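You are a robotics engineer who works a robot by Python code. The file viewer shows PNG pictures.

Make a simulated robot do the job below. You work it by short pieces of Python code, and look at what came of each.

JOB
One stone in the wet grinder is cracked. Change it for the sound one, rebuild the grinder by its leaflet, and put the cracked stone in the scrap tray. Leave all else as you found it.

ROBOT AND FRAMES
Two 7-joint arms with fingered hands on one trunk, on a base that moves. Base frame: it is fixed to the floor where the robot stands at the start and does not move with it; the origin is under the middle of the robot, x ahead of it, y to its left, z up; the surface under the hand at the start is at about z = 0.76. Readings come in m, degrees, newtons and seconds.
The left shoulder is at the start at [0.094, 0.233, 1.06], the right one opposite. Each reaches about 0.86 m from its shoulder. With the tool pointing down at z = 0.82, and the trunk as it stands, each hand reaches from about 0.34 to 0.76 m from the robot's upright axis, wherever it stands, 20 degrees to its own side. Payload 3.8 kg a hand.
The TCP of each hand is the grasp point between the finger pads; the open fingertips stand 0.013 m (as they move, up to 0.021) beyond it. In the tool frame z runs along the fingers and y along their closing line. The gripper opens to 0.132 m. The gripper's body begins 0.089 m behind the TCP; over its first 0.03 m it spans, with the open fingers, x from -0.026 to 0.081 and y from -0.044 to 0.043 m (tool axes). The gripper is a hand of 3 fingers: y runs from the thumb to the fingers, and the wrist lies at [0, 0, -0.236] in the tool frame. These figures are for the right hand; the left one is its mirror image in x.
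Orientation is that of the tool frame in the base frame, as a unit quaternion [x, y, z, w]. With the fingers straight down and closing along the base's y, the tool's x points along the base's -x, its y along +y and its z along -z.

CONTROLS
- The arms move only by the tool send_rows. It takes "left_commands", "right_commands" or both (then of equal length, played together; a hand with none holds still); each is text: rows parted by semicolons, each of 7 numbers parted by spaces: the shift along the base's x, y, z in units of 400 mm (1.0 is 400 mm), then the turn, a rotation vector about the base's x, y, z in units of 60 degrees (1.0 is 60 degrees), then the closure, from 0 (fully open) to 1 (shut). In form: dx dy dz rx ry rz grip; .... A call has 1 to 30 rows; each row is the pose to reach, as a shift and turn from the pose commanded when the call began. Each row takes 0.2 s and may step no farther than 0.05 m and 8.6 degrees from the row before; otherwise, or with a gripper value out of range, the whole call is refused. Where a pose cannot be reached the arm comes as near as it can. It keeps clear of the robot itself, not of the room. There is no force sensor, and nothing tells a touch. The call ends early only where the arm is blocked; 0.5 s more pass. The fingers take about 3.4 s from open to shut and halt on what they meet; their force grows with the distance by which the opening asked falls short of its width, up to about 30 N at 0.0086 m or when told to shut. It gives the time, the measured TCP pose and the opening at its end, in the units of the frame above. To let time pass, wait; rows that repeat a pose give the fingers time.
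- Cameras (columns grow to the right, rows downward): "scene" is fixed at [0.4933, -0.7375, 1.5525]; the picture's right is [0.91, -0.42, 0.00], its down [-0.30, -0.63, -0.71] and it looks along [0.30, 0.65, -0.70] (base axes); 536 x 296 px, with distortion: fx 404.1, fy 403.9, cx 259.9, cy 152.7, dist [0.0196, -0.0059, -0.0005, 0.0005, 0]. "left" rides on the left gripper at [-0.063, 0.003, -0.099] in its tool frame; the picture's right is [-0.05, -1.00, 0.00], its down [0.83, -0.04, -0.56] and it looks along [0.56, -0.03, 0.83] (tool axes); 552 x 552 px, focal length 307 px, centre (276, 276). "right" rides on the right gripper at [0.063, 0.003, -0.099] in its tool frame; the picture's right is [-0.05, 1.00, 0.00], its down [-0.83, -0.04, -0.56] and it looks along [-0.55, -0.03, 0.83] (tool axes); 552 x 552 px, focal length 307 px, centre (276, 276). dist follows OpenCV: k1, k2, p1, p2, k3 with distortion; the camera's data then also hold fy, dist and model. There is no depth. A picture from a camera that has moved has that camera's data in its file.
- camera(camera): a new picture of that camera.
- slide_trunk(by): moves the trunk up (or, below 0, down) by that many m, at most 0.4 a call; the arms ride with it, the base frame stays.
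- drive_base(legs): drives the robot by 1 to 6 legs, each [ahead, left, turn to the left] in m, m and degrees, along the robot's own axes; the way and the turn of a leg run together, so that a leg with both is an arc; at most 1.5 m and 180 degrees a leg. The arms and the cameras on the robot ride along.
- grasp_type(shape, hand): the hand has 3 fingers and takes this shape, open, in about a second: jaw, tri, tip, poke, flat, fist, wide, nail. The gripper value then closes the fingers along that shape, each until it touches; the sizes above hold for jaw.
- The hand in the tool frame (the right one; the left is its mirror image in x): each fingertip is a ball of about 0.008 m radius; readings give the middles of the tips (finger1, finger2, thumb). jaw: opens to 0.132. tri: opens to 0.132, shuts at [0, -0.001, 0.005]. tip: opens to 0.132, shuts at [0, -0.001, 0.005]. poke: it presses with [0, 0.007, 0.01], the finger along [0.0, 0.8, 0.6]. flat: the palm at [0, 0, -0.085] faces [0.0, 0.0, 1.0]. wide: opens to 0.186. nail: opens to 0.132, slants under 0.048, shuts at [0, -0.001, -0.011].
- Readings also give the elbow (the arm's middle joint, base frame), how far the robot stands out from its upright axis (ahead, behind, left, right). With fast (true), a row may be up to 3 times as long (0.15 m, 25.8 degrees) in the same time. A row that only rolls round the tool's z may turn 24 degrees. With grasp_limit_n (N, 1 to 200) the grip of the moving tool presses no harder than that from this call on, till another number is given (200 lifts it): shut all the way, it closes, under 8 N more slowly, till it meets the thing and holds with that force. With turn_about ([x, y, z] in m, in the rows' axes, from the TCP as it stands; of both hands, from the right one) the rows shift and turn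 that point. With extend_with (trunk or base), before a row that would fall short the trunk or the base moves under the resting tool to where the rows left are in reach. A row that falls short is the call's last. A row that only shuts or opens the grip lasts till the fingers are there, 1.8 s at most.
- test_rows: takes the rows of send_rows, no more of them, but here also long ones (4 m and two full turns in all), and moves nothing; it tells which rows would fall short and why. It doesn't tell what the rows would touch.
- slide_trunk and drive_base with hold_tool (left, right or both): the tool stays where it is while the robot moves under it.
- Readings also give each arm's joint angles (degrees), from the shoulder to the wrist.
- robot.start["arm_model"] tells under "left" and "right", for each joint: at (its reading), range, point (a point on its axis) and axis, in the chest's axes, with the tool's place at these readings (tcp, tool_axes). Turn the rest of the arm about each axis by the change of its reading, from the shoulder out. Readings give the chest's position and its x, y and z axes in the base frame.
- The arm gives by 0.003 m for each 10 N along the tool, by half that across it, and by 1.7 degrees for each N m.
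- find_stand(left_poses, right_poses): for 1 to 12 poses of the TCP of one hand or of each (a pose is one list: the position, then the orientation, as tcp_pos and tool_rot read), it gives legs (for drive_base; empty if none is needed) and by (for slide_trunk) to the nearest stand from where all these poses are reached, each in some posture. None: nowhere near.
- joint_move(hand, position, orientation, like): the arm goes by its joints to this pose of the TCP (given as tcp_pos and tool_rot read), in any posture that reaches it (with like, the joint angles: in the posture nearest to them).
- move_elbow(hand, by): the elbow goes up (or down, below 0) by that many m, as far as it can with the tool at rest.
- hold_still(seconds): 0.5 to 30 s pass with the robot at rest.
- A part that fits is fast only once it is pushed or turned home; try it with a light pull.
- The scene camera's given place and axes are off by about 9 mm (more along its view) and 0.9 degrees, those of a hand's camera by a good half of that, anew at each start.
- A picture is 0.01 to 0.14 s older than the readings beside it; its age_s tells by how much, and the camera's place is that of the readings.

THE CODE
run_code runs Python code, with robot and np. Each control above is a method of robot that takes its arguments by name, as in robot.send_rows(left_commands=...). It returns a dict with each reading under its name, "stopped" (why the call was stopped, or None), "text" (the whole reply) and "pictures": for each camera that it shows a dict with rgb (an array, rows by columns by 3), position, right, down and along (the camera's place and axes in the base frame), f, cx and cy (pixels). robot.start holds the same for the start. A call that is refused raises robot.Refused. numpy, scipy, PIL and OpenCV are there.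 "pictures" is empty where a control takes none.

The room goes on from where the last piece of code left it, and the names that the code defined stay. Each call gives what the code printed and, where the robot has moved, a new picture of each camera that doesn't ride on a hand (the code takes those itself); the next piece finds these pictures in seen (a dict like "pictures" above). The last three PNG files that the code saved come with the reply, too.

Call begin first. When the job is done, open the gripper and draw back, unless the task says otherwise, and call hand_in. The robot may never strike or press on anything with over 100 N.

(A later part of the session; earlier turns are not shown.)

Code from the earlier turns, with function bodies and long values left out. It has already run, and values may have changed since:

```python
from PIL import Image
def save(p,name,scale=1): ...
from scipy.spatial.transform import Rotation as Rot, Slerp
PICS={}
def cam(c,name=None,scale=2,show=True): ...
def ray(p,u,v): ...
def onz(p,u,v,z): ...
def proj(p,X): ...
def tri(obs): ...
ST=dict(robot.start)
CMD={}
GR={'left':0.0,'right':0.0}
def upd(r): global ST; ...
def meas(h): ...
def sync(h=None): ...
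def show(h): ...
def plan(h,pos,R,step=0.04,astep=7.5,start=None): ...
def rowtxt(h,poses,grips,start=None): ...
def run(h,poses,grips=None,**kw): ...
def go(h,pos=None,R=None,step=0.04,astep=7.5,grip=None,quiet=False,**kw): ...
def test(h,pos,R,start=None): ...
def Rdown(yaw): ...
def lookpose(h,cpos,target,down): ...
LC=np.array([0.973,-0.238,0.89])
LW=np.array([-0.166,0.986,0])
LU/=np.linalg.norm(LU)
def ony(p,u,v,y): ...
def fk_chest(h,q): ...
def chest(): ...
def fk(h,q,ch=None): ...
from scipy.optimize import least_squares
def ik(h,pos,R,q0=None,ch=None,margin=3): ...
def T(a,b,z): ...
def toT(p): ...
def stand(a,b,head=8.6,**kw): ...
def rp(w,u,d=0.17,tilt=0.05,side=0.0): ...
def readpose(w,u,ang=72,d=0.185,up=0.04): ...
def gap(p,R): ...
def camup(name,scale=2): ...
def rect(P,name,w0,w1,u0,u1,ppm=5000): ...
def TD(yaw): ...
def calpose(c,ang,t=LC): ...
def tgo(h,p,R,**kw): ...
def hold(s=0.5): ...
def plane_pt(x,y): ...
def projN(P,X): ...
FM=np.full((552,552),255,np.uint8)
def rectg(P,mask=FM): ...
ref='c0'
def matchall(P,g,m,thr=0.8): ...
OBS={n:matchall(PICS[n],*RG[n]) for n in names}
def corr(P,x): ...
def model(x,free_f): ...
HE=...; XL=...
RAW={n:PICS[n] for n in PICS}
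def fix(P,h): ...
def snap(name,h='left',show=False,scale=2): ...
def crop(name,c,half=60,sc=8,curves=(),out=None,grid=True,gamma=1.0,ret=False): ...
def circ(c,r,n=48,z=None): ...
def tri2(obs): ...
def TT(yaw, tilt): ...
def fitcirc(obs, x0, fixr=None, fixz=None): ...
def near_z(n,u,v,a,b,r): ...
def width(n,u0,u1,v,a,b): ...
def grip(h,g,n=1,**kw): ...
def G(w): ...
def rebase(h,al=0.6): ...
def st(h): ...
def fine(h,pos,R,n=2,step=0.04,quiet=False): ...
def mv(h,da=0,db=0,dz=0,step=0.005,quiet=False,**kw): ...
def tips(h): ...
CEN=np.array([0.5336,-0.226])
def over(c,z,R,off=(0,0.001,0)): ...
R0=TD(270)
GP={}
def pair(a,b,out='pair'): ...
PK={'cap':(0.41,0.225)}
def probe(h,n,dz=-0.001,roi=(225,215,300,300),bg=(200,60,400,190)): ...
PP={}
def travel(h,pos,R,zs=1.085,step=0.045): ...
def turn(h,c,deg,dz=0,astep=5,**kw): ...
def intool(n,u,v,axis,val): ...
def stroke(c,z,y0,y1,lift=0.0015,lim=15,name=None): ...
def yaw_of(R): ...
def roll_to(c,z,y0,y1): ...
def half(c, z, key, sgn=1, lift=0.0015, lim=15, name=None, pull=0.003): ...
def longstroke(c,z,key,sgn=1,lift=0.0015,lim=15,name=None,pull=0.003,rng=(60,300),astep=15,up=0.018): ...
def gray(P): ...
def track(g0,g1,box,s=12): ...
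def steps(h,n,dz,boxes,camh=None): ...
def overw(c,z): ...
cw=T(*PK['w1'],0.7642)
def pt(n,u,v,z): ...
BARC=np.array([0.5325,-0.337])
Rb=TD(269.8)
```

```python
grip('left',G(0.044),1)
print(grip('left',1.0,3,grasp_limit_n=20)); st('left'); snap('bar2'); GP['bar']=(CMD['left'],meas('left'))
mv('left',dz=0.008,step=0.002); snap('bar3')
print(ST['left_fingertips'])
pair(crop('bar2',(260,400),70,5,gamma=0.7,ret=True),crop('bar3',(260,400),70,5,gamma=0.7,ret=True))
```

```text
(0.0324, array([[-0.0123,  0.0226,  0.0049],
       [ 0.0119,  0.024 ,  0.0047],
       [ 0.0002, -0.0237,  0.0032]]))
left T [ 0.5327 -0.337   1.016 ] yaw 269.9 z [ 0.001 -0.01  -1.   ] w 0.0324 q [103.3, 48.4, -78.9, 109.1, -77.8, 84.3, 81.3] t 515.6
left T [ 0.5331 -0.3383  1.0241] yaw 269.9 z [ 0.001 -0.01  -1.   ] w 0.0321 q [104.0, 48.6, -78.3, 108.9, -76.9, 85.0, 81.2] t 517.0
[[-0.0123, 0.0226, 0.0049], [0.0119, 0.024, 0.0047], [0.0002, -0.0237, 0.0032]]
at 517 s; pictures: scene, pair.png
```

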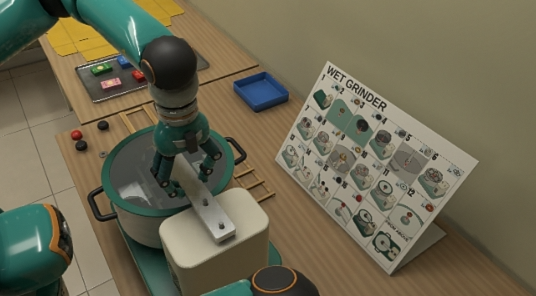

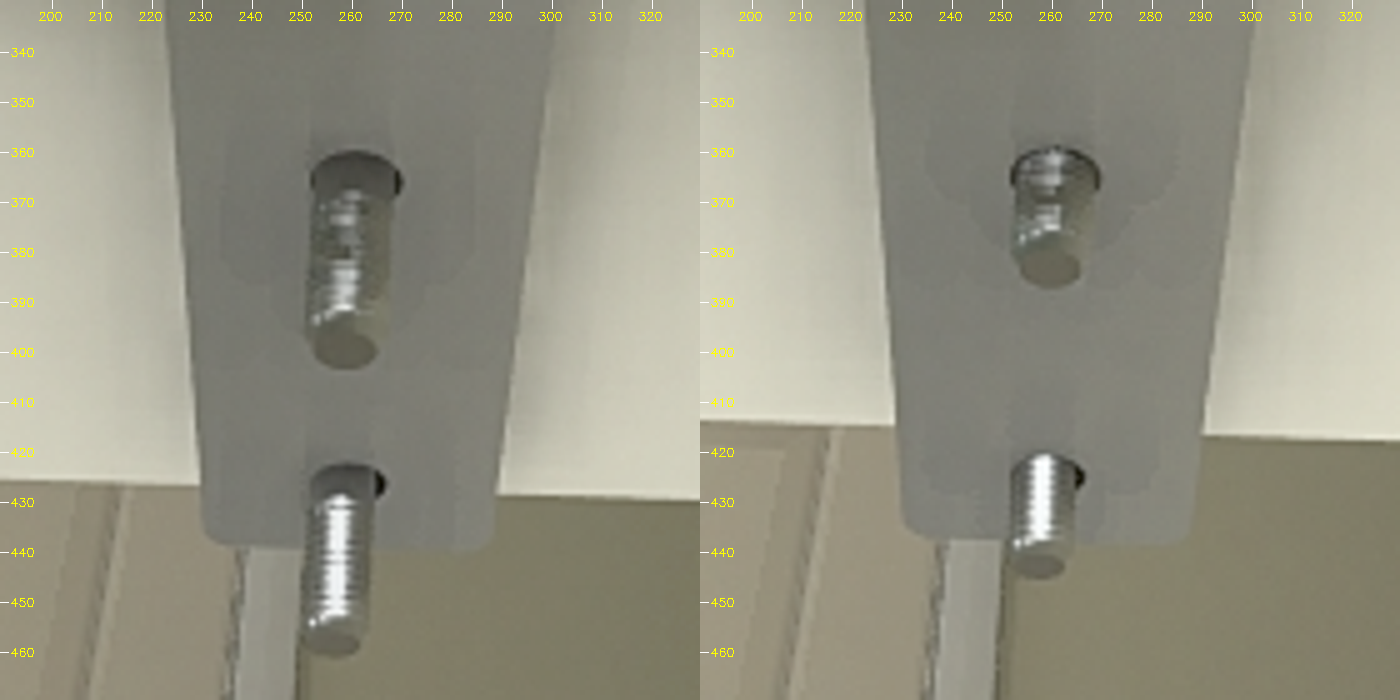

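```python
ims=[]
for i in range(3):
    mv('left',dz=0.008,step=0.002); snap('bar%d'%(4+i)); ims.append(crop('bar%d'%(4+i),(260,400),62,4,gamma=0.7,ret=True))
Image.fromarray(np.hstack(ims)).save('pair.png')
```

```text
left T [ 0.5323 -0.3373  1.032 ] yaw 269.9 z [ 0.001 -0.01  -1.   ] w 0.0321 q [104.6, 48.9, -77.8, 108.7, -76.1, 85.7, 81.0] t 518.4
left T [ 0.5315 -0.3384  1.0395] yaw 269.9 z [ 0.001 -0.01  -1.   ] w 0.0321 q [105.3, 49.0, -77.2, 108.2, -75.2, 86.5, 80.7] t 519.7
left T [ 0.5335 -0.338   1.0473] yaw 269.9 z [ 0.001 -0.01  -1.   ] w 0.0321 q [105.9, 49.2, -76.7, 107.8, -74.4, 87.2, 80.4] t 521.0
at 521 s; pictures: scene, pair.png
```

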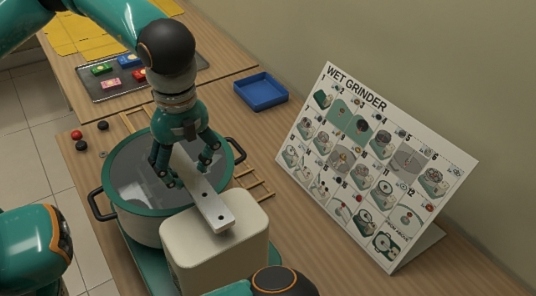

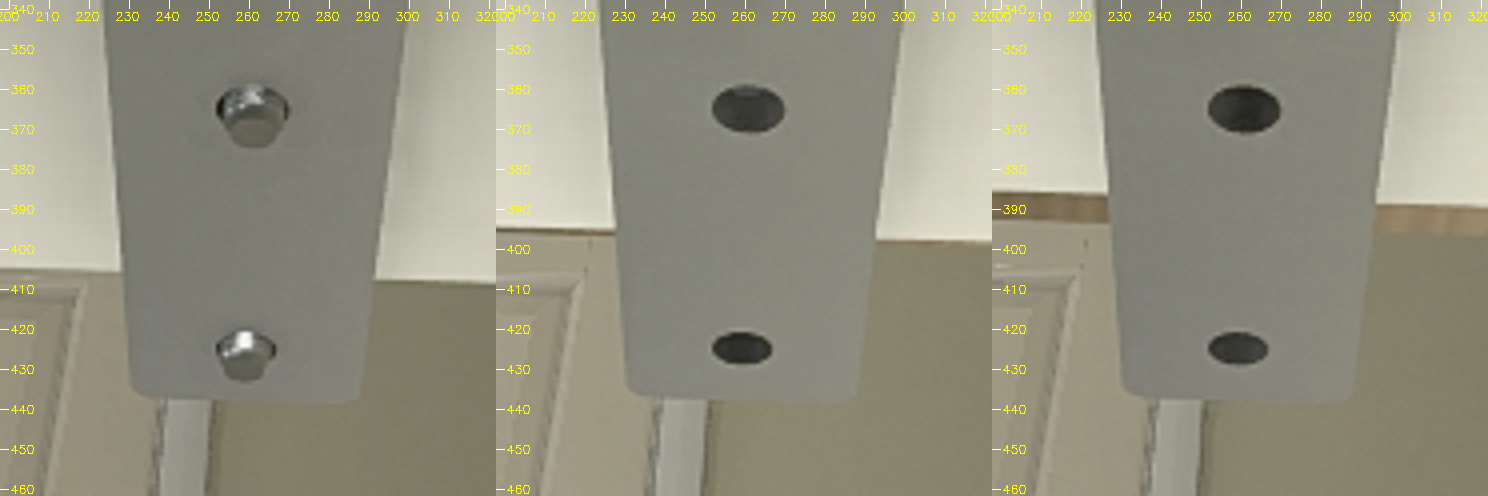

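```python
mv('left',dz=0.045,step=0.015)
PK['bar']=(0.592,0.175); Rp=TD(180)
go('left',T(0.57,0.10,1.09),Rb,step=0.035,quiet=True)
go('left',T(*PK['bar'],1.0),Rp,step=0.03,astep=6,quiet=True)
tgo('left',T(*PK['bar'],0.84),Rp,step=0.03); fine('left',T(*PK['bar'],0.80),Rp,step=0.01); snap('bp0',show=True)
```

```text
left T [ 0.5327 -0.3377  1.0941] yaw 269.9 z [ 0.001 -0.01  -1.   ] w 0.0321 q [109.6, 49.8, -73.9, 105.1, -70.0, 91.4, 79.2] t 522.1
left pos [0.5586 0.2604 0.8409] x [-0.989 -0.15   0.01 ] y [-0.15   0.989  0.003] z [-0.01   0.001 -1.   ] w 0.0311 q [65.3, 80.9, -79.5, 65.2, -76.8, 67.8, -93.7] elb [0.2974, 0.169, 1.1864]
left T [0.592  0.1748 0.8   ] yaw 180.1 z [-0.002  0.    -1.   ] w 0.0311 q [61.7, 77.3, -79.5, 61.3, -76.5, 63.9, -95.5] t 532.0
at 532 s; pictures: scene, bp0.png
```

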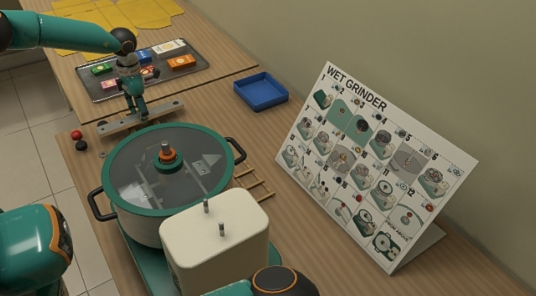

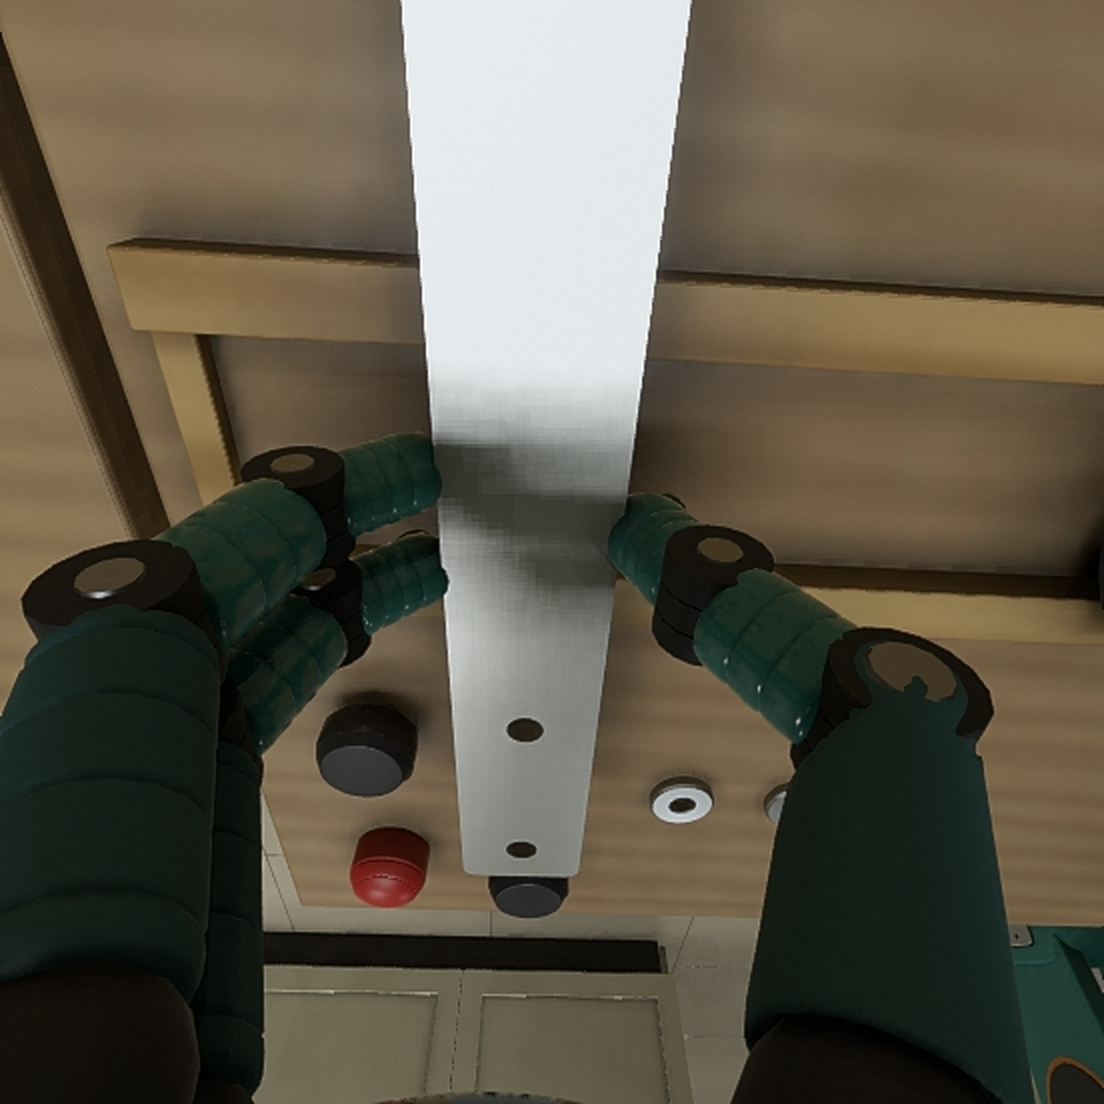

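```python
mv('left',dz=-0.012,step=0.004)
steps('left',7,-0.001,[(150,350,215,420),(245,410,280,442)])
```

```text
left T [0.5918 0.1758 0.7877] yaw 180.3 z [-0.002 -0.004 -1.   ] w 0.0311 q [60.7, 75.9, -79.5, 59.7, -76.4, 62.9, -96.2] t 533.1
cmd 0.7870 meas 0.7868 w 0.0311 [-0.49  1.85  0.99] [-0.01  0.11  0.99]
cmd 0.7860 meas 0.7856 w 0.0311 [-0.92  3.36  0.99] [0.01 0.02 1.  ]
cmd 0.7850 meas 0.7857 w 0.0311 [-1.02  3.61  0.99] [-0.02  0.07  1.  ]
cmd 0.7840 meas 0.7844 w 0.0311 [-1.29  5.02  0.98] [-0.08  0.81  0.98]
cmd 0.7830 meas 0.7842 w 0.0311 [-1.42  5.68  0.98] [0.03 1.28 0.98]
cmd 0.7820 meas 0.7840 w 0.0315 [-1.51  5.92  0.98] [0.06 1.67 0.96]
cmd 0.7810 meas 0.7855 w 0.0315 [-1.73  6.13  0.98] [-0.05  1.99  0.99]
at 536 s; pictures: scene
```

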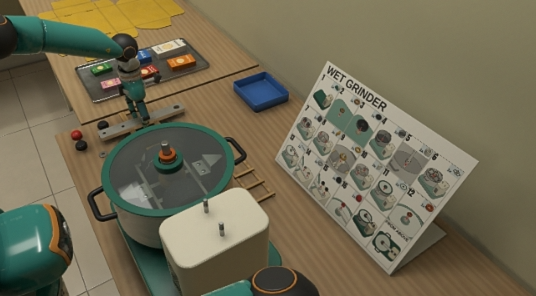

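```python
mv('left',dz=0.0025,quiet=True)
print(grip('left',G(0.055),2)); st('left'); PP['bar']=(CMD['left'],meas('left')); snap('bp1')
mv('left',dz=0.05,step=0.01)
go('left',T(0.58,0.12,1.0),TD(225),quiet=True)
travel('left',over(CEN,1.06,R0),R0,zs=1.09); fine('left',over(CEN,1.035,R0),R0,step=0.01); hold(); snap('sp0')
c=T(*CEN,1.0045)
crop('sp0',c,80,6,[circ(c,0.0157),circ(c,0.029,z=0.988),circ(c,0.0067,z=1.030)])
```

```text
(0.0546, array([[-0.0118,  0.0363,  0.0051],
       [ 0.0117,  0.0349,  0.0044],
       [-0.0005, -0.0353,  0.0033]]))
left T [0.5914 0.1741 0.7844] yaw 180.1 z [-0.002 -0.002 -1.   ] w 0.0546 q [60.4, 75.6, -79.5, 59.5, -76.5, 62.6, -96.2] t 537.9
left T [0.5922 0.1758 0.835 ] yaw 180.1 z [-0.002 -0.002 -1.   ] w 0.0546 q [65.4, 80.6, -81.1, 64.7, -75.6, 66.3, -94.5] t 539.6
left T [ 0.5347 -0.2274  1.0347] yaw 270.3 z [ 0.006  0.005 -1.   ] w 0.0549 q [100.2, 66.8, -76.6, 115.9, -76.0, 87.2, 70.3] t 546.5
at 547 s; pictures: scene, sp0_c.png
```

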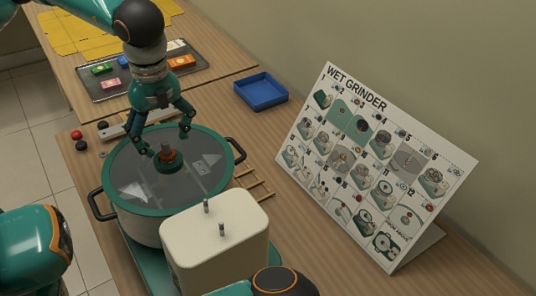

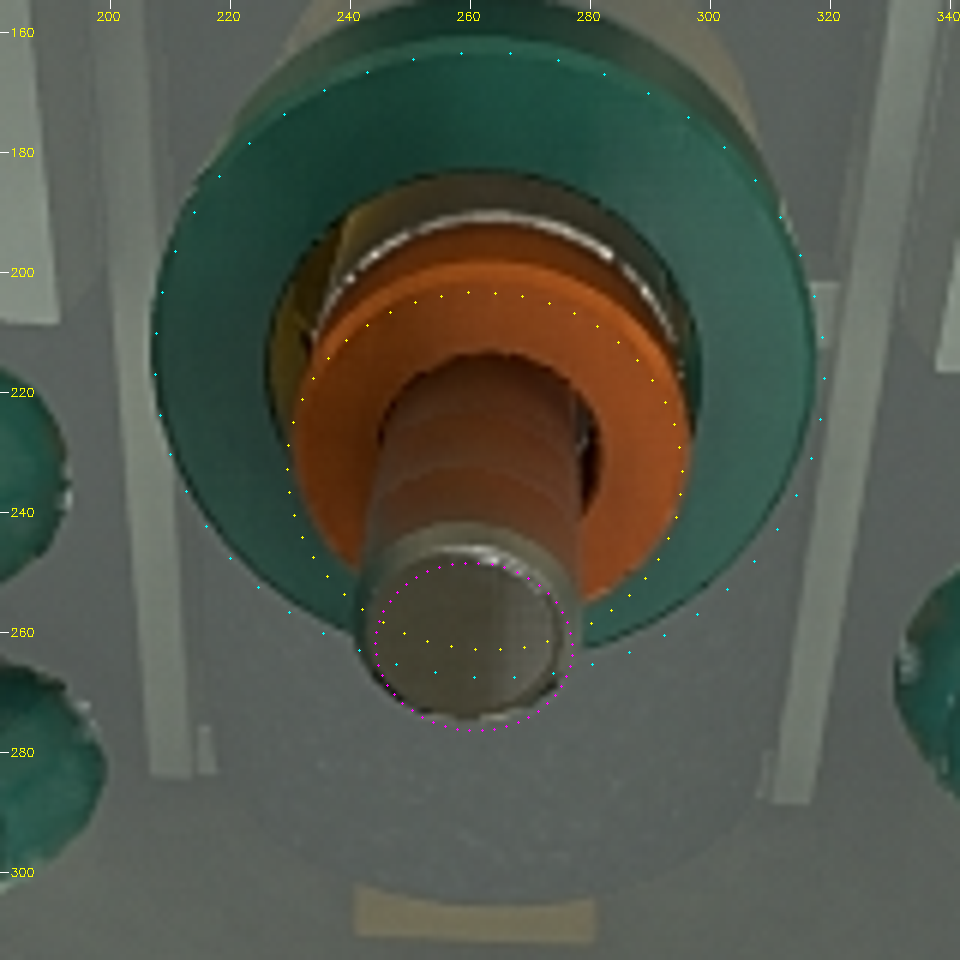

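```python
print([round(near_z('sp0',262,v,0.5336,-0.2255,r),4) for v,r in ((191.5,0.0157),(198,0.0157),(213.5,0.009),(163,0.029))],width('sp0',230.5,297,229,0.5336,-0.226))
SP=np.array([0.5337,-0.2256])
fine('left',over(SP,1.003,R0),R0,step=0.006)
grip('left',G(0.038),1)
print(grip('left',1.0,3,grasp_limit_n=8)); st('left'); snap('sp1'); GP['sp']=(CMD['left'],meas('left'))
mv('left',dz=0.01,step=0.002); snap('sp2')
pair(crop('sp1',(262,265),70,5,gamma=0.7,ret=True),crop('sp2',(262,265),70,5,gamma=0.7,ret=True))
```

```text
[np.float64(0.9903), np.float64(0.9993), np.float64(1.0014), np.float64(0.9901)] (np.float64(0.015186122683915592), np.float64(-0.0167262233288782))
left T [ 0.5349 -0.2269  1.0031] yaw 269.8 z [-0.    -0.003 -1.   ] w 0.0549 q [96.7, 66.1, -78.0, 116.7, -79.6, 84.2, 70.2] t 549.6
(0.0243, array([[-0.0117,  0.0199,  0.0062],
       [ 0.0126,  0.0193,  0.0047],
       [-0.0001, -0.0212,  0.0033]]))
left T [ 0.5349 -0.2268  1.0032] yaw 269.8 z [-0.    -0.003 -1.   ] w 0.0243 q [96.7, 66.2, -78.0, 116.7, -79.6, 84.2, 70.2] t 552.3
left T [ 0.5351 -0.2271  1.0117] yaw 270.3 z [-0.002 -0.001 -1.   ] w 0.0243 q [98.6, 66.4, -78.8, 116.3, -78.0, 84.4, 70.2] t 554.0
at 554 s; pictures: scene, pair.png
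```

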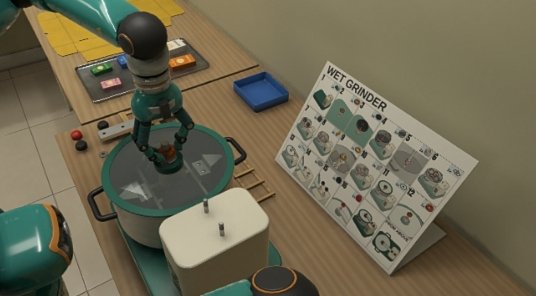

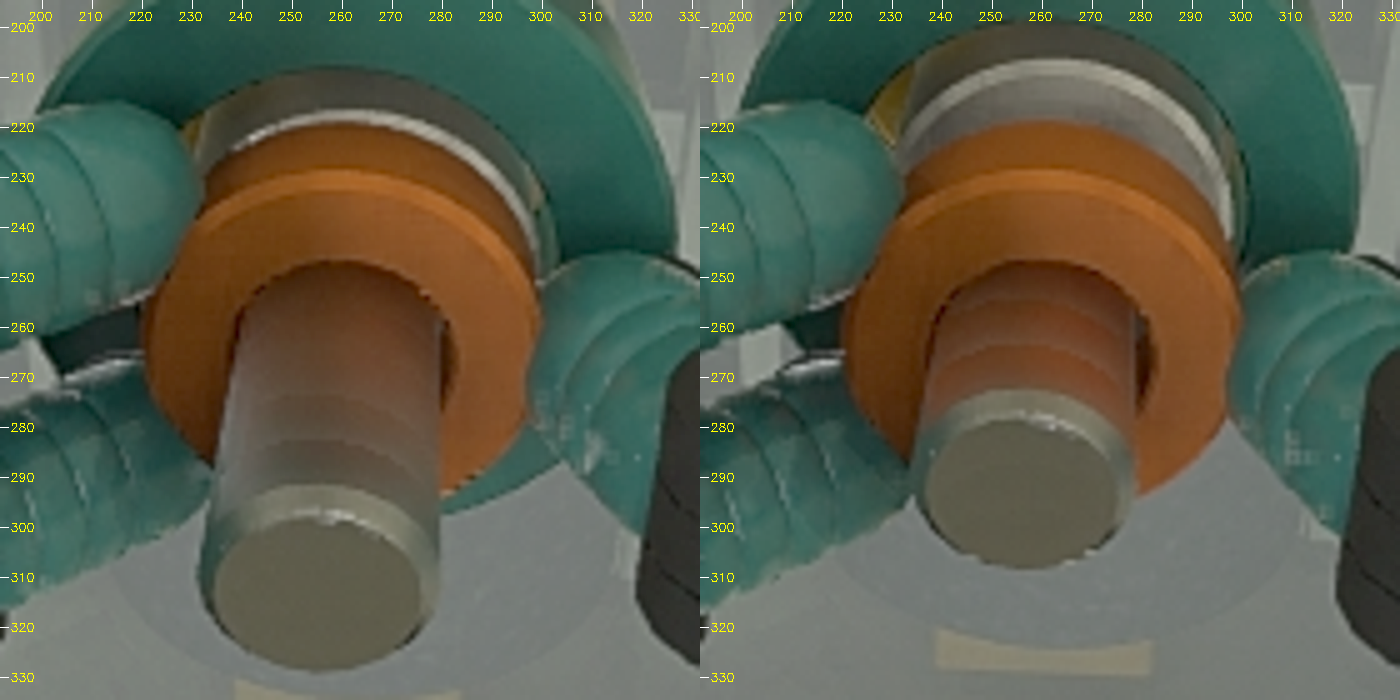

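```python
ims=[]
for i in range(3):
    mv('left',dz=0.012,step=0.003); snap('sp%d'%(3+i)); ims.append(crop('sp%d'%(3+i),(262,245),62,4,gamma=0.7,ret=True))
Image.fromarray(np.hstack(ims)).save('pair.png')
PK['sp']=(0.43,0.015)
travel('left',over(PK['sp'],0.80,R0),R0,zs=1.07); fine('left',over(PK['sp'],0.78,R0),R0,step=0.008); snap('x3')
mv('left',dz=-0.006,step=0.002); snap('x4')
print(grip('left',G(0.05),2)); st('left'); snap('x5'); PP['sp']=(CMD['left'],meas('left'))
mv('left',dz=0.04,step=0.01)
Image.fromarray(np.hstack([crop(n,(262,255),62,4,gamma=0.7,ret=True) for n in ('x3','x4','x5')])).save('pair2.png')
```

```text
left T [ 0.5354 -0.2251  1.0256] yaw 270.3 z [-0.002 -0.001 -1.   ] w 0.0243 q [99.6, 66.8, -77.9, 115.9, -76.6, 85.7, 69.8] t 555.3
left T [ 0.5364 -0.2263  1.0354] yaw 270.3 z [-0.002 -0.001 -1.   ] w 0.0245 q [100.6, 67.0, -77.2, 115.4, -75.3, 86.8, 69.6] t 556.6
left T [ 0.5352 -0.2273  1.0488] yaw 270.3 z [-0.002 -0.001 -1.   ] w 0.0242 q [101.7, 67.0, -76.4, 114.7, -74.0, 88.1, 69.4] t 557.9
left T [0.43   0.0143 0.78  ] yaw 269.9 z [ 0.003  0.003 -1.   ] w 0.0246 q [63.8, 94.0, -96.4, 120.2, -105.7, 48.3, 45.6] t 563.8
left T [0.4306 0.0139 0.7751] yaw 269.9 z [ 0.003  0.003 -1.   ] w 0.0246 q [66.3, 93.4, -99.8, 119.7, -106.2, 47.0, 46.2] t 565.1
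(0.0509, array([[-0.0126,  0.0336,  0.0051],
       [ 0.012 ,  0.0332,  0.0047],
       [ 0.0006, -0.0351,  0.0038]]))
left T [0.4301 0.0146 0.7749] yaw 269.9 z [ 0.002  0.004 -1.   ] w 0.0509 q [66.3, 93.4, -99.8, 119.7, -106.0, 47.1, 46.1] t 566.7
left T [0.4301 0.0139 0.8138] yaw 269.9 z [ 0.003  0.003 -1.   ] w 0.0506 q [69.2, 98.3, -97.2, 123.8, -101.7, 51.4, 43.6] t 568.1
at 568 s; pictures: scene, pair.png, pair2.png
```

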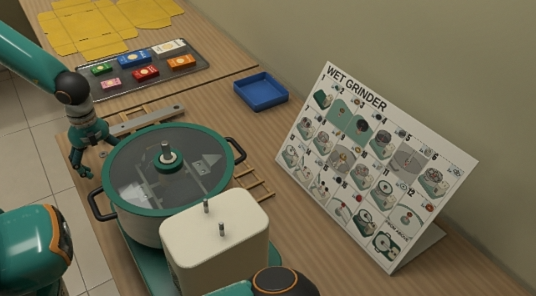

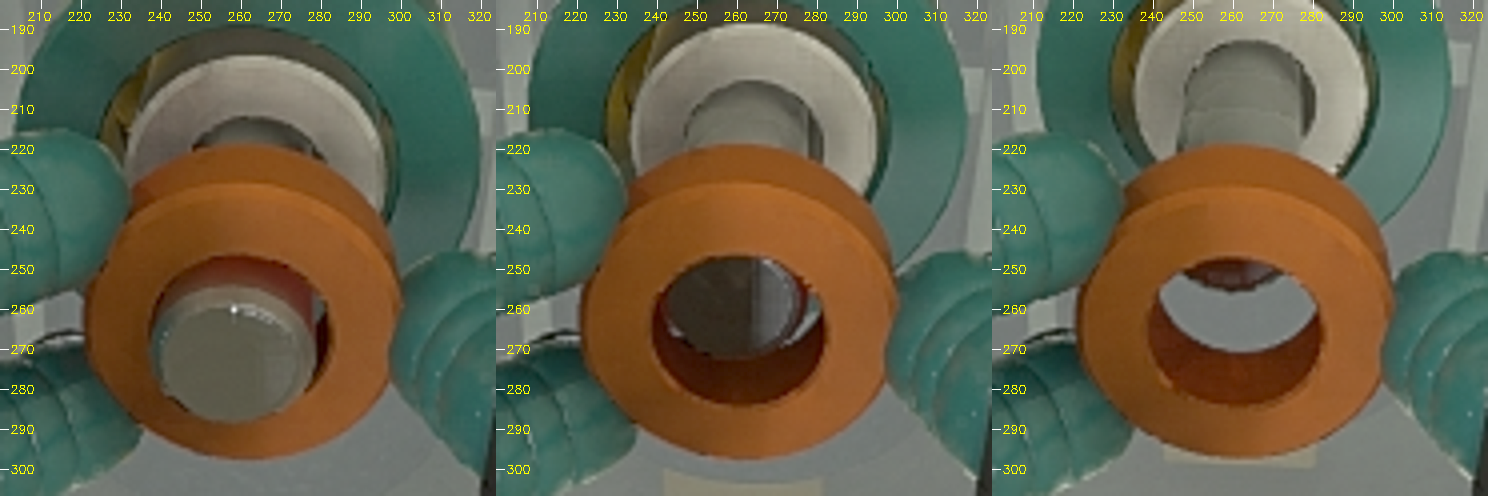

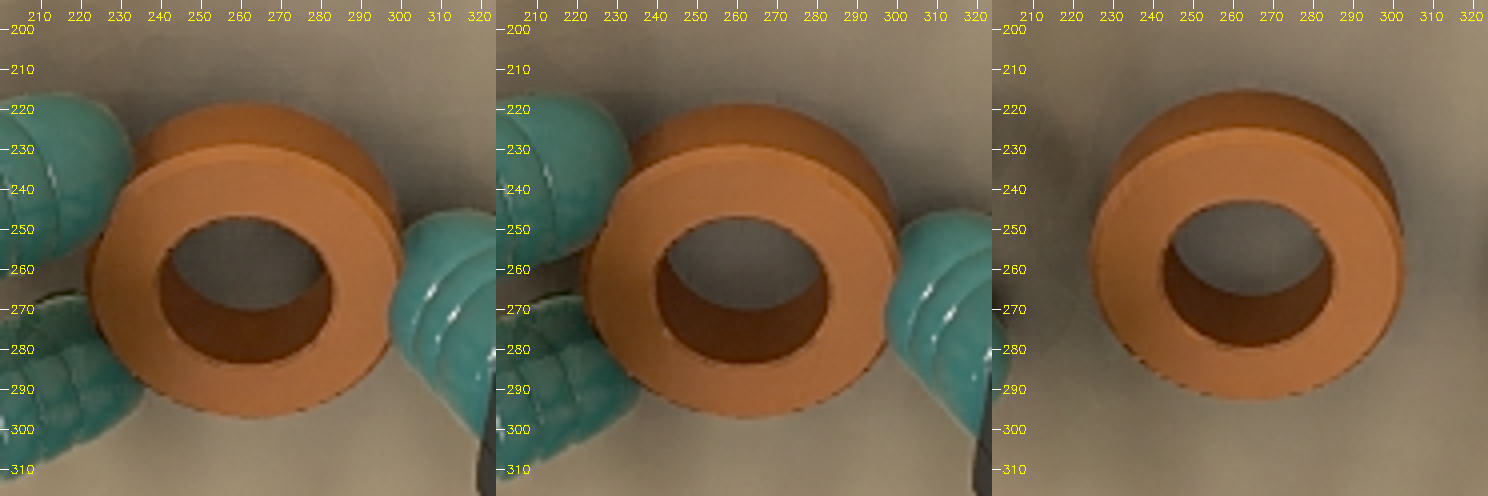

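```python
travel('left',T(0.50,0.02,1.10),R0,zs=1.10); hold(); snap('lid0',show=True)
h2=lambda pts:[(u/2-.25,v/2-.25) for u,v in pts]
print('glass edge',fitcirc([('s1',h2([(52,300),(270,65),(586,370),(360,588),(150,90)])),('s2',h2([(366,420),(610,177),(857,390),(610,635)])),('bar0',h2([(190,160),(887,160),(380,495)]))],[0.5336,-0.226,0.975,0.12]))
print('outer',fitcirc([('s1',h2([(12,250),(621,370),(360,612)])),('s2',h2([(334,400),(892,390),(620,657)])),('bar0',h2([(137,130),(937,130)]))],[0.5336,-0.226,0.972,0.135]))
crop('v1',(268,165),70,6,[circ(T(*CEN,0.975),0.029),circ(T(*CEN,0.988),0.029)])
```

```text
glass edge (array([ 0.5352, -0.2248,  0.9707,  0.1154]), array([ 1.2, -1.7, -0.7, -0.2,  1.2,  1.2,  0.8, -0.8, -0.3,  0.5,  1.4, -3.9]))
outer (array([ 0.5356, -0.2254,  0.9728,  0.13  ]), array([-1. ,  0.4,  0.3, -0.4, -0.3,  0.5,  0.9, -0.2]))
at 571 s; pictures: scene, lid0.png, v1_c.png
```

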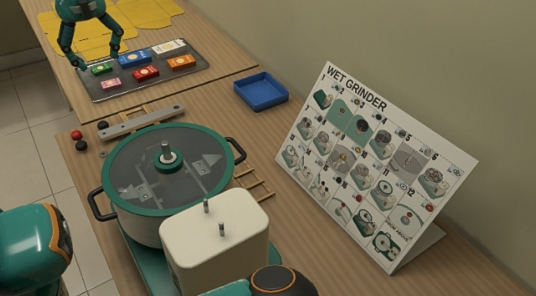

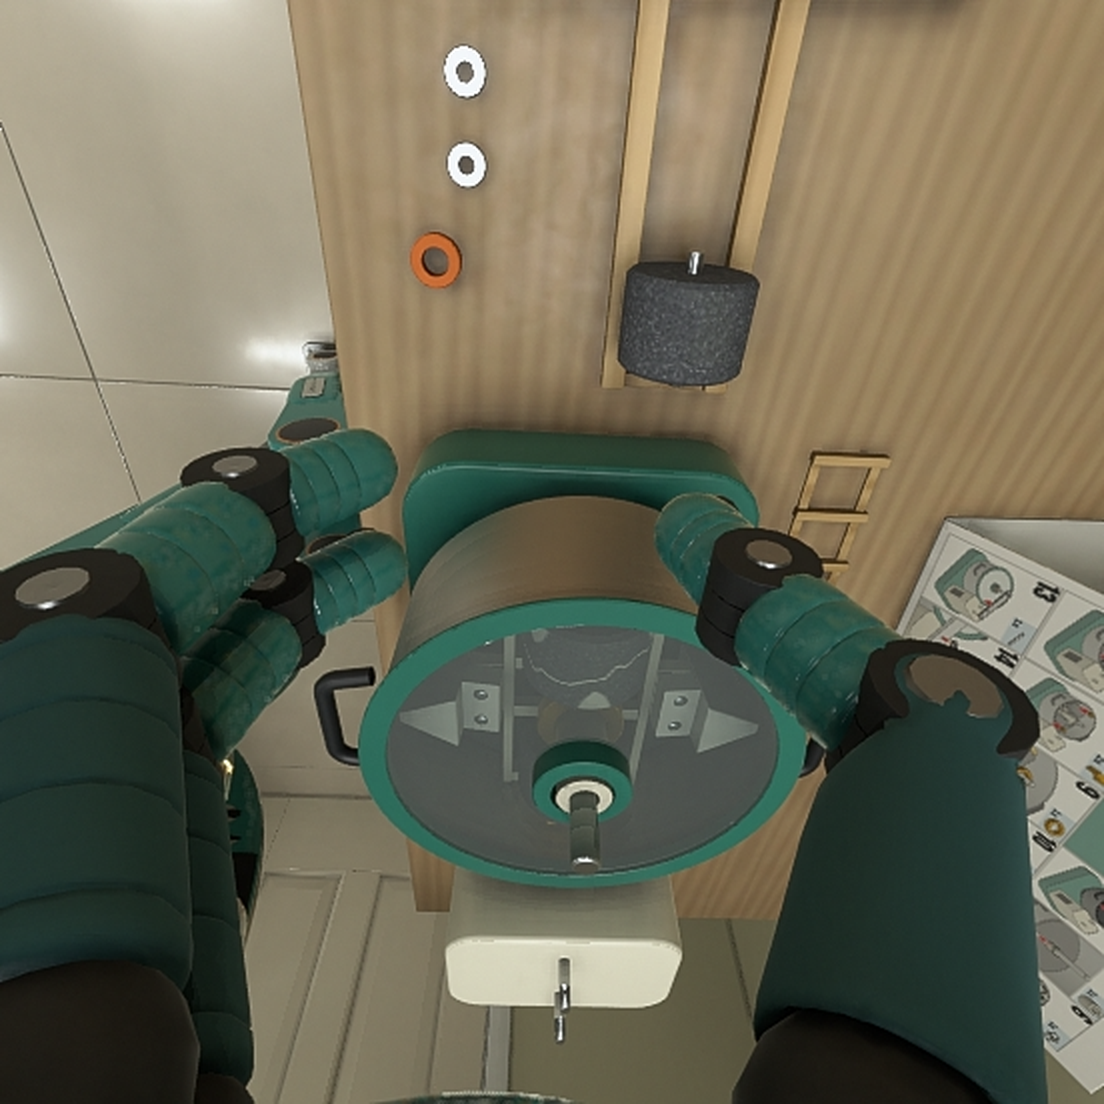

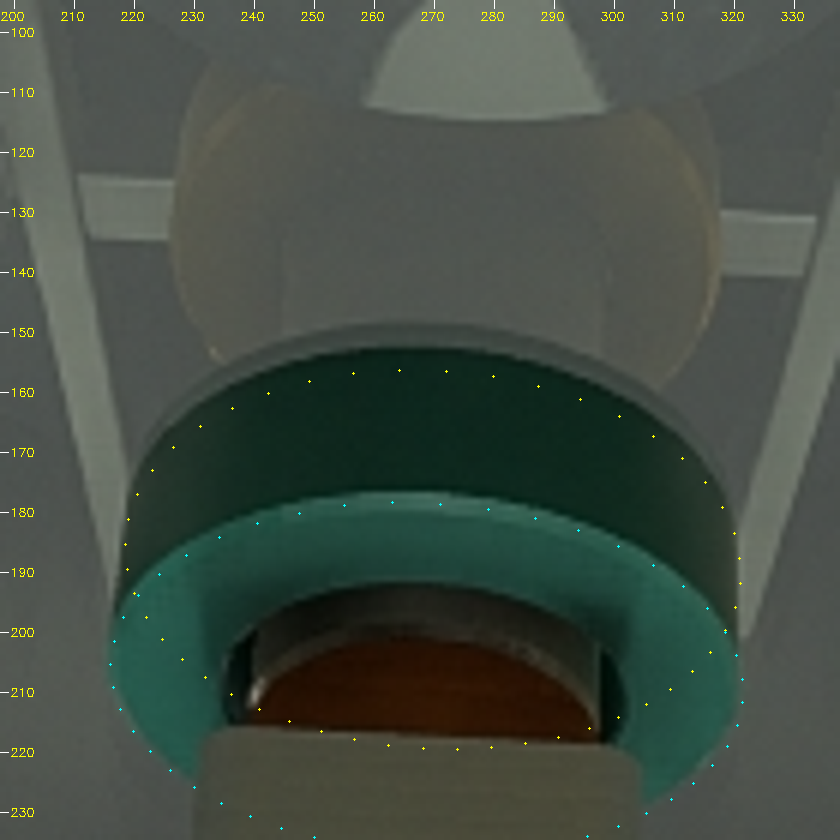

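```python
sync('right'); st('right')
tgo('right',T(0.40,-0.72,1.13),TD(180))
r=upd(robot.move_elbow(hand='right',by=0.08)); sync('right'); show('right')
print(test('right',T(0.534,-0.3,1.10),TD(250)))
for y in (210,240,270):
    for z in (0.987,1.09):
        q,e=ik('right',T(*CEN,z),TD(y)); print(y,z,q,round(e,2),toT(fk('right',q)[2][3]))
    q,e=ik('right',T(0.53,-0.68,0.78),TD(y)); print(y,'park',q,round(e,2),toT(fk('right',q)[2][3]))
```

```text
right T [ 0.332  -0.8795  1.0481] yaw 141.4 z [ 0.003  0.001 -1.   ] w 0.1319 q [88.2, 16.6, 82.3, 131.8, 80.1, 114.8, -2.9] t 571.2
right pos [ 0.5019 -0.6524  1.1298] x [-0.988 -0.154  0.004] y [-0.154  0.988  0.   ] z [-0.004 -0.    -1.   ] w 0.1319 q [127.4, -16.9, 90.9, 134.5, 59.0, 101.2, -6.3] elb [0.4669, -0.3634, 1.2966]
right pos [ 0.5026 -0.6511  1.1294] x [-0.988 -0.154  0.004] y [-0.154  0.988  0.   ] z [-0.004 -0.    -1.   ] w 0.1319 q [146.7, -13.2, 113.0, 133.9, 55.0, 84.6, 4.9] elb [0.4097, -0.3688, 1.377]
right hand would fall short: row 2, 3, 4, 5 (row 2: joint 1, 2, 3 at its end (1 is at the shoulder); short by 0.04 m and 6.0 degrees; another posture of the arm reaches the last pose; with extend_with the robot looks for a place from which the rows are in reach)
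right fingertips at the last pose, as now bent (base frame): [[0.499, -0.214, 1.096], [0.503, -0.191, 1.096], [0.647, -0.233, 1.097]]
210 0.987 [115.2 -20.  144.    5.   69.8 102.8  99.9] 61.55 [ 0.4193 -0.4308  1.2083]
210 1.09 [128.1 -20.  144.    5.   70.4 110.  103.9] 38.98 [ 0.397  -0.4138  1.2668]
210 park [106.5 -20.  141.3 108.5 104.8  60.8 -12.8] 0.0 [ 0.427  -0.4438  1.168 ]
240 0.987 [115.2 -20.  144.    5.   69.8 102.8  69.9] 61.56 [ 0.4193 -0.4308  1.2083]
240 1.09 [128.1 -20.  144.    5.   70.4 110.   73.9] 38.99 [ 0.397  -0.4138  1.2668]
240 park [106.5 -20.  141.3 108.5 104.9  60.8 -42.8] 0.01 [ 0.427  -0.4438  1.168 ]
270 0.987 [115.2 -20.  144.    5.   69.8 102.8  39.9] 61.55 [ 0.4193 -0.4308  1.2083]
270 1.09 [128.1 -20.  144.    5.   70.4 110.   43.9] 39.0 [ 0.397  -0.4138  1.2668]
270 park [106.5 -20.  141.3 108.5 104.9  60.8 -72.8] 0.01 [ 0.427  -0.4438  1.168 ]
at 574 s; pictures: scene
```

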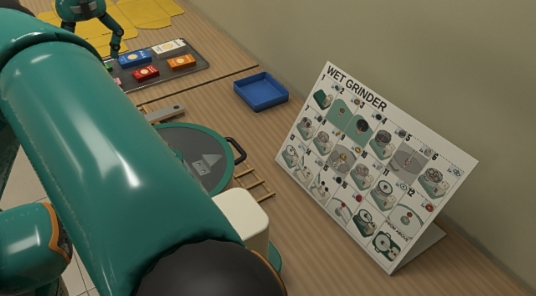

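```python
for y in (90,135,180,225):
    q,e=ik('right',T(*CEN,0.987),TD(y),q0=[100,30,-77,80,-76,87,0]); print(y,q,round(e,2),toT(fk('right',q)[2][3]))
    q,e=ik('right',T(0.53,-0.68,0.78),TD(y),q0=[70,60,-90,100,-76,60,0]); print(y,'park',q,round(e,2),toT(fk('right',q)[2][3]))
pR=T(0.50,-0.85,1.14)
tgo('right',pR,TD(150))
q,e=ik('right',pR,TD(150),q0=[110,70,-80,100,-70,90,0]); print(q,e,toT(fk('right',q)[2][3]))
q0=np.array(ST['right_joint angles'])
for s_ in np.linspace(0,1,7):
    p,M,pts=fk('right',q0+(q-q0)*s_); print(toT(p),toT(pts[3]),toT(pts[5]))
```

```text
90 [106.8   6.2 -76.1  67.5 -83.1  87.8 -97.1] 0.01 [ 0.4676 -0.5172  1.2312]
90 park [  79.4   69.2 -101.8  109.4 -100.6   55.  -119.8] 0.01 [ 0.3853 -0.8742  1.1915]
135 [ 106.3    6.1  -75.3   67.5  -83.9   88.4 -142. ] 0.01 [ 0.4679 -0.5175  1.2288]
135 park [  81.4   68.9 -104.5  109.4 -100.    53.6 -164.5] 0.01 [ 0.3884 -0.8713  1.1974]
180 [123.1   6.8 -99.9  67.6 -56.5  70.6 166.5] 0.01 [ 0.4426 -0.498   1.307 ]
180 park [  63.6   69.5  -80.7  109.4 -105.4   66.   147.3] 0.01 [ 0.3606 -0.8908  1.1446]
225 [115.1   7.5 -88.4  67.6 -69.9  78.6 125.7] 0.01 [ 0.4588 -0.5116  1.2722]
225 park [  66.9   69.7  -85.   109.5 -104.4   63.8  103. ] 0.01 [ 0.366  -0.8881  1.1546]
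right pos [ 0.6224 -0.7661  1.1412] x [-0.93   0.368  0.   ] y [0.368 0.93  0.   ] z [ 0.  0. -1.] w 0.1319 q [130.7, 10.5, 107.9, 102.2, 60.8, 89.1, 37.3] elb [0.5147, -0.4874, 1.3675]
[110.2 104.8 -85.5 102.4 -69.  101.3 142. ] 0.006186018341963785 [ 0.2212 -0.933   1.3078]
[ 0.4994 -0.8514  1.1405] [ 0.4366 -0.5591  1.3669] [ 0.4989 -0.8513  1.3769]
[ 0.267  -0.9469  1.2696] [ 0.4343 -0.6463  1.385 ] [ 0.3413 -0.9099  1.491 ]
[ 0.0795 -0.833   1.388 ] [ 0.4146 -0.7237  1.3899] [ 0.2207 -0.8543  1.5764]
[ 0.0909 -0.6256  1.4592] [ 0.3839 -0.7901  1.3832] [ 0.2108 -0.7468  1.6231]
[ 0.2865 -0.5216  1.4396] [ 0.3439 -0.8478  1.366 ] [ 0.3103 -0.6814  1.6122]
[ 0.4849 -0.6228  1.3169] [ 0.2911 -0.8971  1.3398] [ 0.442  -0.7203  1.5279]
[ 0.5    -0.85    1.1398] [ 0.2212 -0.933   1.3078] [ 0.5001 -0.8498  1.3762]
at 576 s; pictures: scene
```

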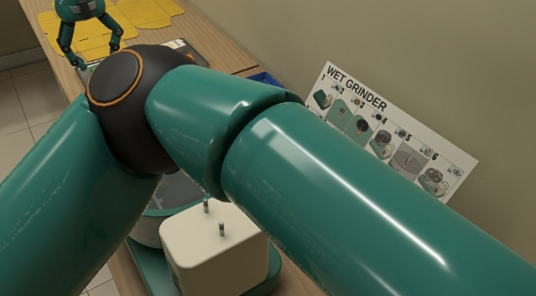

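```python
pR=T(0.55,-0.78,1.14); Rr=TD(270)
q,e=ik('right',pR,Rr,q0=[110,70,-80,100,-70,90,0]); print(q,e)
try:
    r=upd(robot.joint_move(hand='right',position=[float(v) for v in pR],orientation=[float(v) for v in Rr.as_quat()],like=[float(v) for v in q])); sync('right'); show('right'); st('right'); st('left')
except robot.Refused as ex: print('refused',ex)
```

```text
[110.4  92.3 -84.3  99.3 -68.1  99.2  31.5] 0.0013893730761660437
refused it found no way there; nothing moved
at 576 s; pictures: scene
```

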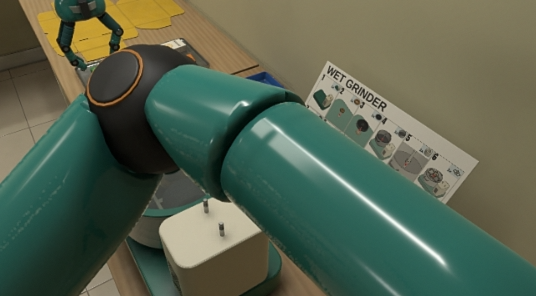

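```python
q0=np.array(ST['right_joint angles']); WP=[q0,[100,25,70,80,45,50,30],[80,40,10,60,10,10,30],[85,60,-45,65,-40,50,30],q]
for a,b in zip(WP[:-1],WP[1:]):
    for s_ in (0.33,0.66,1):
        p,M,pts=fk('right',np.array(a)+(np.array(b)-np.array(a))*s_); print(toT(p),'elb',toT(pts[3]),'wr',toT(pts[5]))
    print()
```

```text
[ 0.4562 -0.9878  1.1866] elb [ 0.4627 -0.5993  1.3287] wr [ 0.4997 -0.8881  1.3964]
[ 0.4166 -1.0831  1.2837] elb [ 0.4785 -0.6395  1.2866] wr [ 0.5095 -0.9086  1.4133]
[ 0.4192 -1.1219  1.4114] elb [ 0.4839 -0.6802  1.2414] wr [ 0.5341 -0.9155  1.4191]

[ 0.4735 -1.0455  1.5918] elb [ 0.4802 -0.7101  1.2198] wr [ 0.5648 -0.8781  1.4522]
[ 0.6148 -0.9156  1.6626] elb [ 0.473  -0.7374  1.1965] wr [ 0.6161 -0.8339  1.4407]
[ 0.7958 -0.8114  1.5803] elb [ 0.4617 -0.764   1.1709] wr [ 0.6743 -0.8022  1.3778]

[ 0.776  -0.6751  1.5809] elb [ 0.4528 -0.7846  1.1902] wr [ 0.677  -0.7677  1.3873]
[ 0.7828 -0.5639  1.481 ] elb [ 0.4406 -0.8055  1.2065] wr [ 0.6839 -0.7479  1.3704]
[ 0.7966 -0.5412  1.3021] elb [ 0.4243 -0.8279  1.2204] wr [ 0.6909 -0.7506  1.3314]

[ 0.7204 -0.5686  1.2378] elb [ 0.3895 -0.8572  1.268 ] wr [ 0.6467 -0.7473  1.3738]
[ 0.6446 -0.6615  1.1758] elb [ 0.3429 -0.8843  1.3015] wr [ 0.6001 -0.758   1.3869]
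[ 0.5503 -0.78    1.1403] elb [ 0.2867 -0.9092  1.3179] wr [ 0.5499 -0.7802  1.3767]
at 576 s; pictures: none, as the robot has not moved
```

```python
def jmove(h,q):
    p,M,_=fk(h,q)
    try:
        r=upd(robot.joint_move(hand=h,position=[float(v) for v in p],orientation=[float(v) for v in Rot.from_matrix(M).as_quat()],like=[float(v) for v in q])); sync(h); st(h); return not r.get('stopped')
    except robot.Refused as ex: print('refused',ex); return False
for w in WP[1:]:
    if not jmove('right',np.array(w,float)): break
st('left')
```

```text
right T [ 0.4187 -1.1225  1.4116] yaw 150.9 z [-0.489 -0.872 -0.037] w 0.132 q [124.0, 22.6, 99.1, 80.6, -9.7, 41.4, 65.4] t 578.1
right T [ 0.7999 -0.8133  1.5753] yaw 101.2 z [ 0.518 -0.036  0.854] w 0.132 q [133.4, 24.6, 140.3, 60.3, -156.8, 71.1, 55.8] t 582.2
right T [ 0.7986 -0.542   1.3005] yaw 289.8 z [ 0.445  0.887 -0.122] w 0.132 q [86.0, 60.7, -48.0, 64.8, -36.8, 49.3, 28.5] t 588.4
right T [ 0.549  -0.7814  1.1399] yaw 269.8 z [ 0.002  0.001 -1.   ] w 0.132 q [111.3, 92.7, -85.4, 99.7, -67.9, 98.8, 31.7] t 590.3
left T [0.499  0.0213 1.1002] yaw 269.9 z [ 0.003  0.003 -1.   ] w 0.0507 q [94.7, 103.2, -72.9, 110.3, -69.9, 95.5, 29.3] t 590.3
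at 590 s; pictures: scene
```

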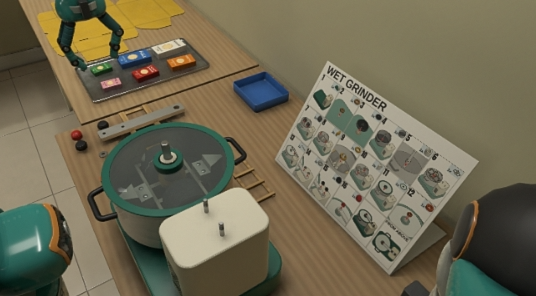

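```python
def calR(c,ang,t=LC): return lookpose('right',c,t,LU*np.cos(np.radians(ang))-LW*np.sin(np.radians(ang)))
CALR=[]
for i,(c,ang) in enumerate([(T(0.70,-0.62,1.2),60),(T(0.74,-0.48,1.16),45),(T(0.70,-0.50,1.2),25),(T(0.72,-0.55,1.22),100),(T(0.74,-0.45,1.24),150)]):
    if ang==100: tgo('right',T(0.62,-0.6,1.16),TD(270),quiet=True); tgo('right',T(0.62,-0.6,1.16),TD(330),quiet=True)
    p,R=calR(c,ang)
    if tgo('right',p,R,quiet=True): hold(); snap('e%d'%i,'right'); CALR.append('e%d'%i); st('right')
FMR=FM[:,::-1].copy()
OBR={n:matchall(PICS[n],*rectg(PICS[n],FMR),thr=0.75) for n in CALR}; print({n:len(o) for n,o in OBR.items()})
def modelR(x):
    nz=x[6:].reshape(-1,6); res=[]
    for i,n in enumerate(CALR):
        Q=corr(corr(RAW[n],nz[i]),x[:6]); Q['cx']-=0.5; Q['cy']-=0.45
        js=[j for j in OBR[n] if j in OBS[ref]]
        res.append(((projN(Q,XL[js])-np.array([OBR[n][j] for j in js]))/0.3).ravel())
    return np.concatenate(res+[(nz[:,:3]/0.0005).ravel(),(nz[:,3:]/np.radians(0.1)).ravel()])
s=least_squares(modelR,np.zeros(6+6*len(CALR)),loss='soft_l1',x_scale='jac'); x=s.x
print(x[:3]*1000,np.degrees(x[3:6]),np.median(abs(s.fun))*.3); nz=x[6:].reshape(-1,6); print(np.c_[nz[:,:3]*1000,np.degrees(nz[:,3:])].round(2))
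HE['right']=x[:6].copy()
```

```text
right T [ 0.7581 -0.5576  1.1212] yaw 165.2 z [ 0.009  0.819 -0.574] w 0.132 q [98.3, 51.7, -86.9, 40.8, -20.9, 82.0, 119.8] t 594.6
NOT OK right hand would fall short: row 2 (row 2: the arm is stretched; short by 0.009 m and 1.0 degrees; the last pose is in reach with the trunk moved by -0.05 m; with extend_with the robot looks for a place from which the rows are in reach)
right fingertips at the last pose, as now bent (base frame): [[
right T [ 0.7644 -0.4644  1.1099] yaw 177.9 z [ 0.014  0.417 -0.909] w 0.132 q [112.2, 33.3, -97.4, 34.6, -40.9, 83.2, 114.5] t 596.6
right T [ 0.7779 -0.5019  1.1302] yaw 125.7 z [ 0.359  0.834 -0.419] w 0.132 q [76.9, 56.7, -50.1, 74.0, -55.0, 50.1, -172.3] t 606.4
right T [ 0.7961 -0.4281  1.1404] yaw 63.3 z [ 0.739  0.489 -0.463] w 0.132 q [97.2, 55.0, -76.6, 94.4, -122.1, 36.7, -56.2] t 608.8
{'e0': 80, 'e2': 78, 'e3': 89, 'e4': 87}
[ 4.5896 -0.8254  3.5513] [-0.0799 -0.1522 -0.4466] 0.06732882681036756
[[ 0.73  0.12 -0.25  0.02  0.02 -0.09]
 [ 0.13  0.42  0.17  0.01  0.02  0.02]
 [-0.23 -0.24 -0.05  0.04 -0.08  0.04]
 [-0.46 -0.25  0.11 -0.1   0.02  0.02]]
at 609 s; pictures: scene
```

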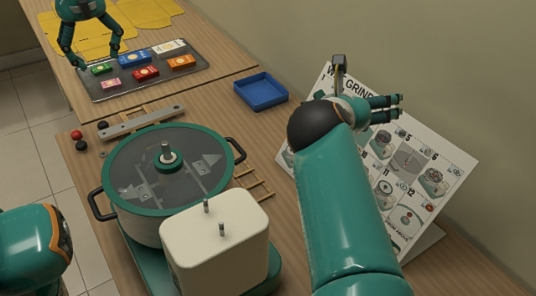

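```python
RL=TD(290)
tgo('right',T(0.62,-0.55,1.15),TD(345),quiet=True); tgo('right',T(0.53,-0.66,1.10),RL); hold(); snap('rp0','right',show=True)
grip('right',G(0.085),2)
tgo('right',T(*CEN,1.10),RL,quiet=True); fine('right',over(CEN,1.04,RL,off=(0,0,0)),RL,step=0.015); hold(); snap('ld0','right')
c=T(*CEN,0.988); crop('ld0',c,110,4,[circ(c,0.029),circ(c,0.0067,z=1.030)])
```

```text
right pos [ 0.6243 -0.574   1.1015] x [ 0.48  -0.877 -0.002] y [-0.877 -0.48  -0.008] z [ 0.006  0.006 -1.   ] w 0.132 q [108.6, 83.1, -81.7, 114.0, -67.5, 91.1, 34.0] elb [0.462, -0.8276, 1.3196]
right T [ 0.534  -0.227   1.0396] yaw 289.8 z [-0.001 -0.002 -1.   ] w 0.0865 q [119.5, 9.3, -84.8, 66.4, -67.3, 83.7, 60.0] t 620.5
at 621 s; pictures: scene, rp0.png, ld0_c.png
```

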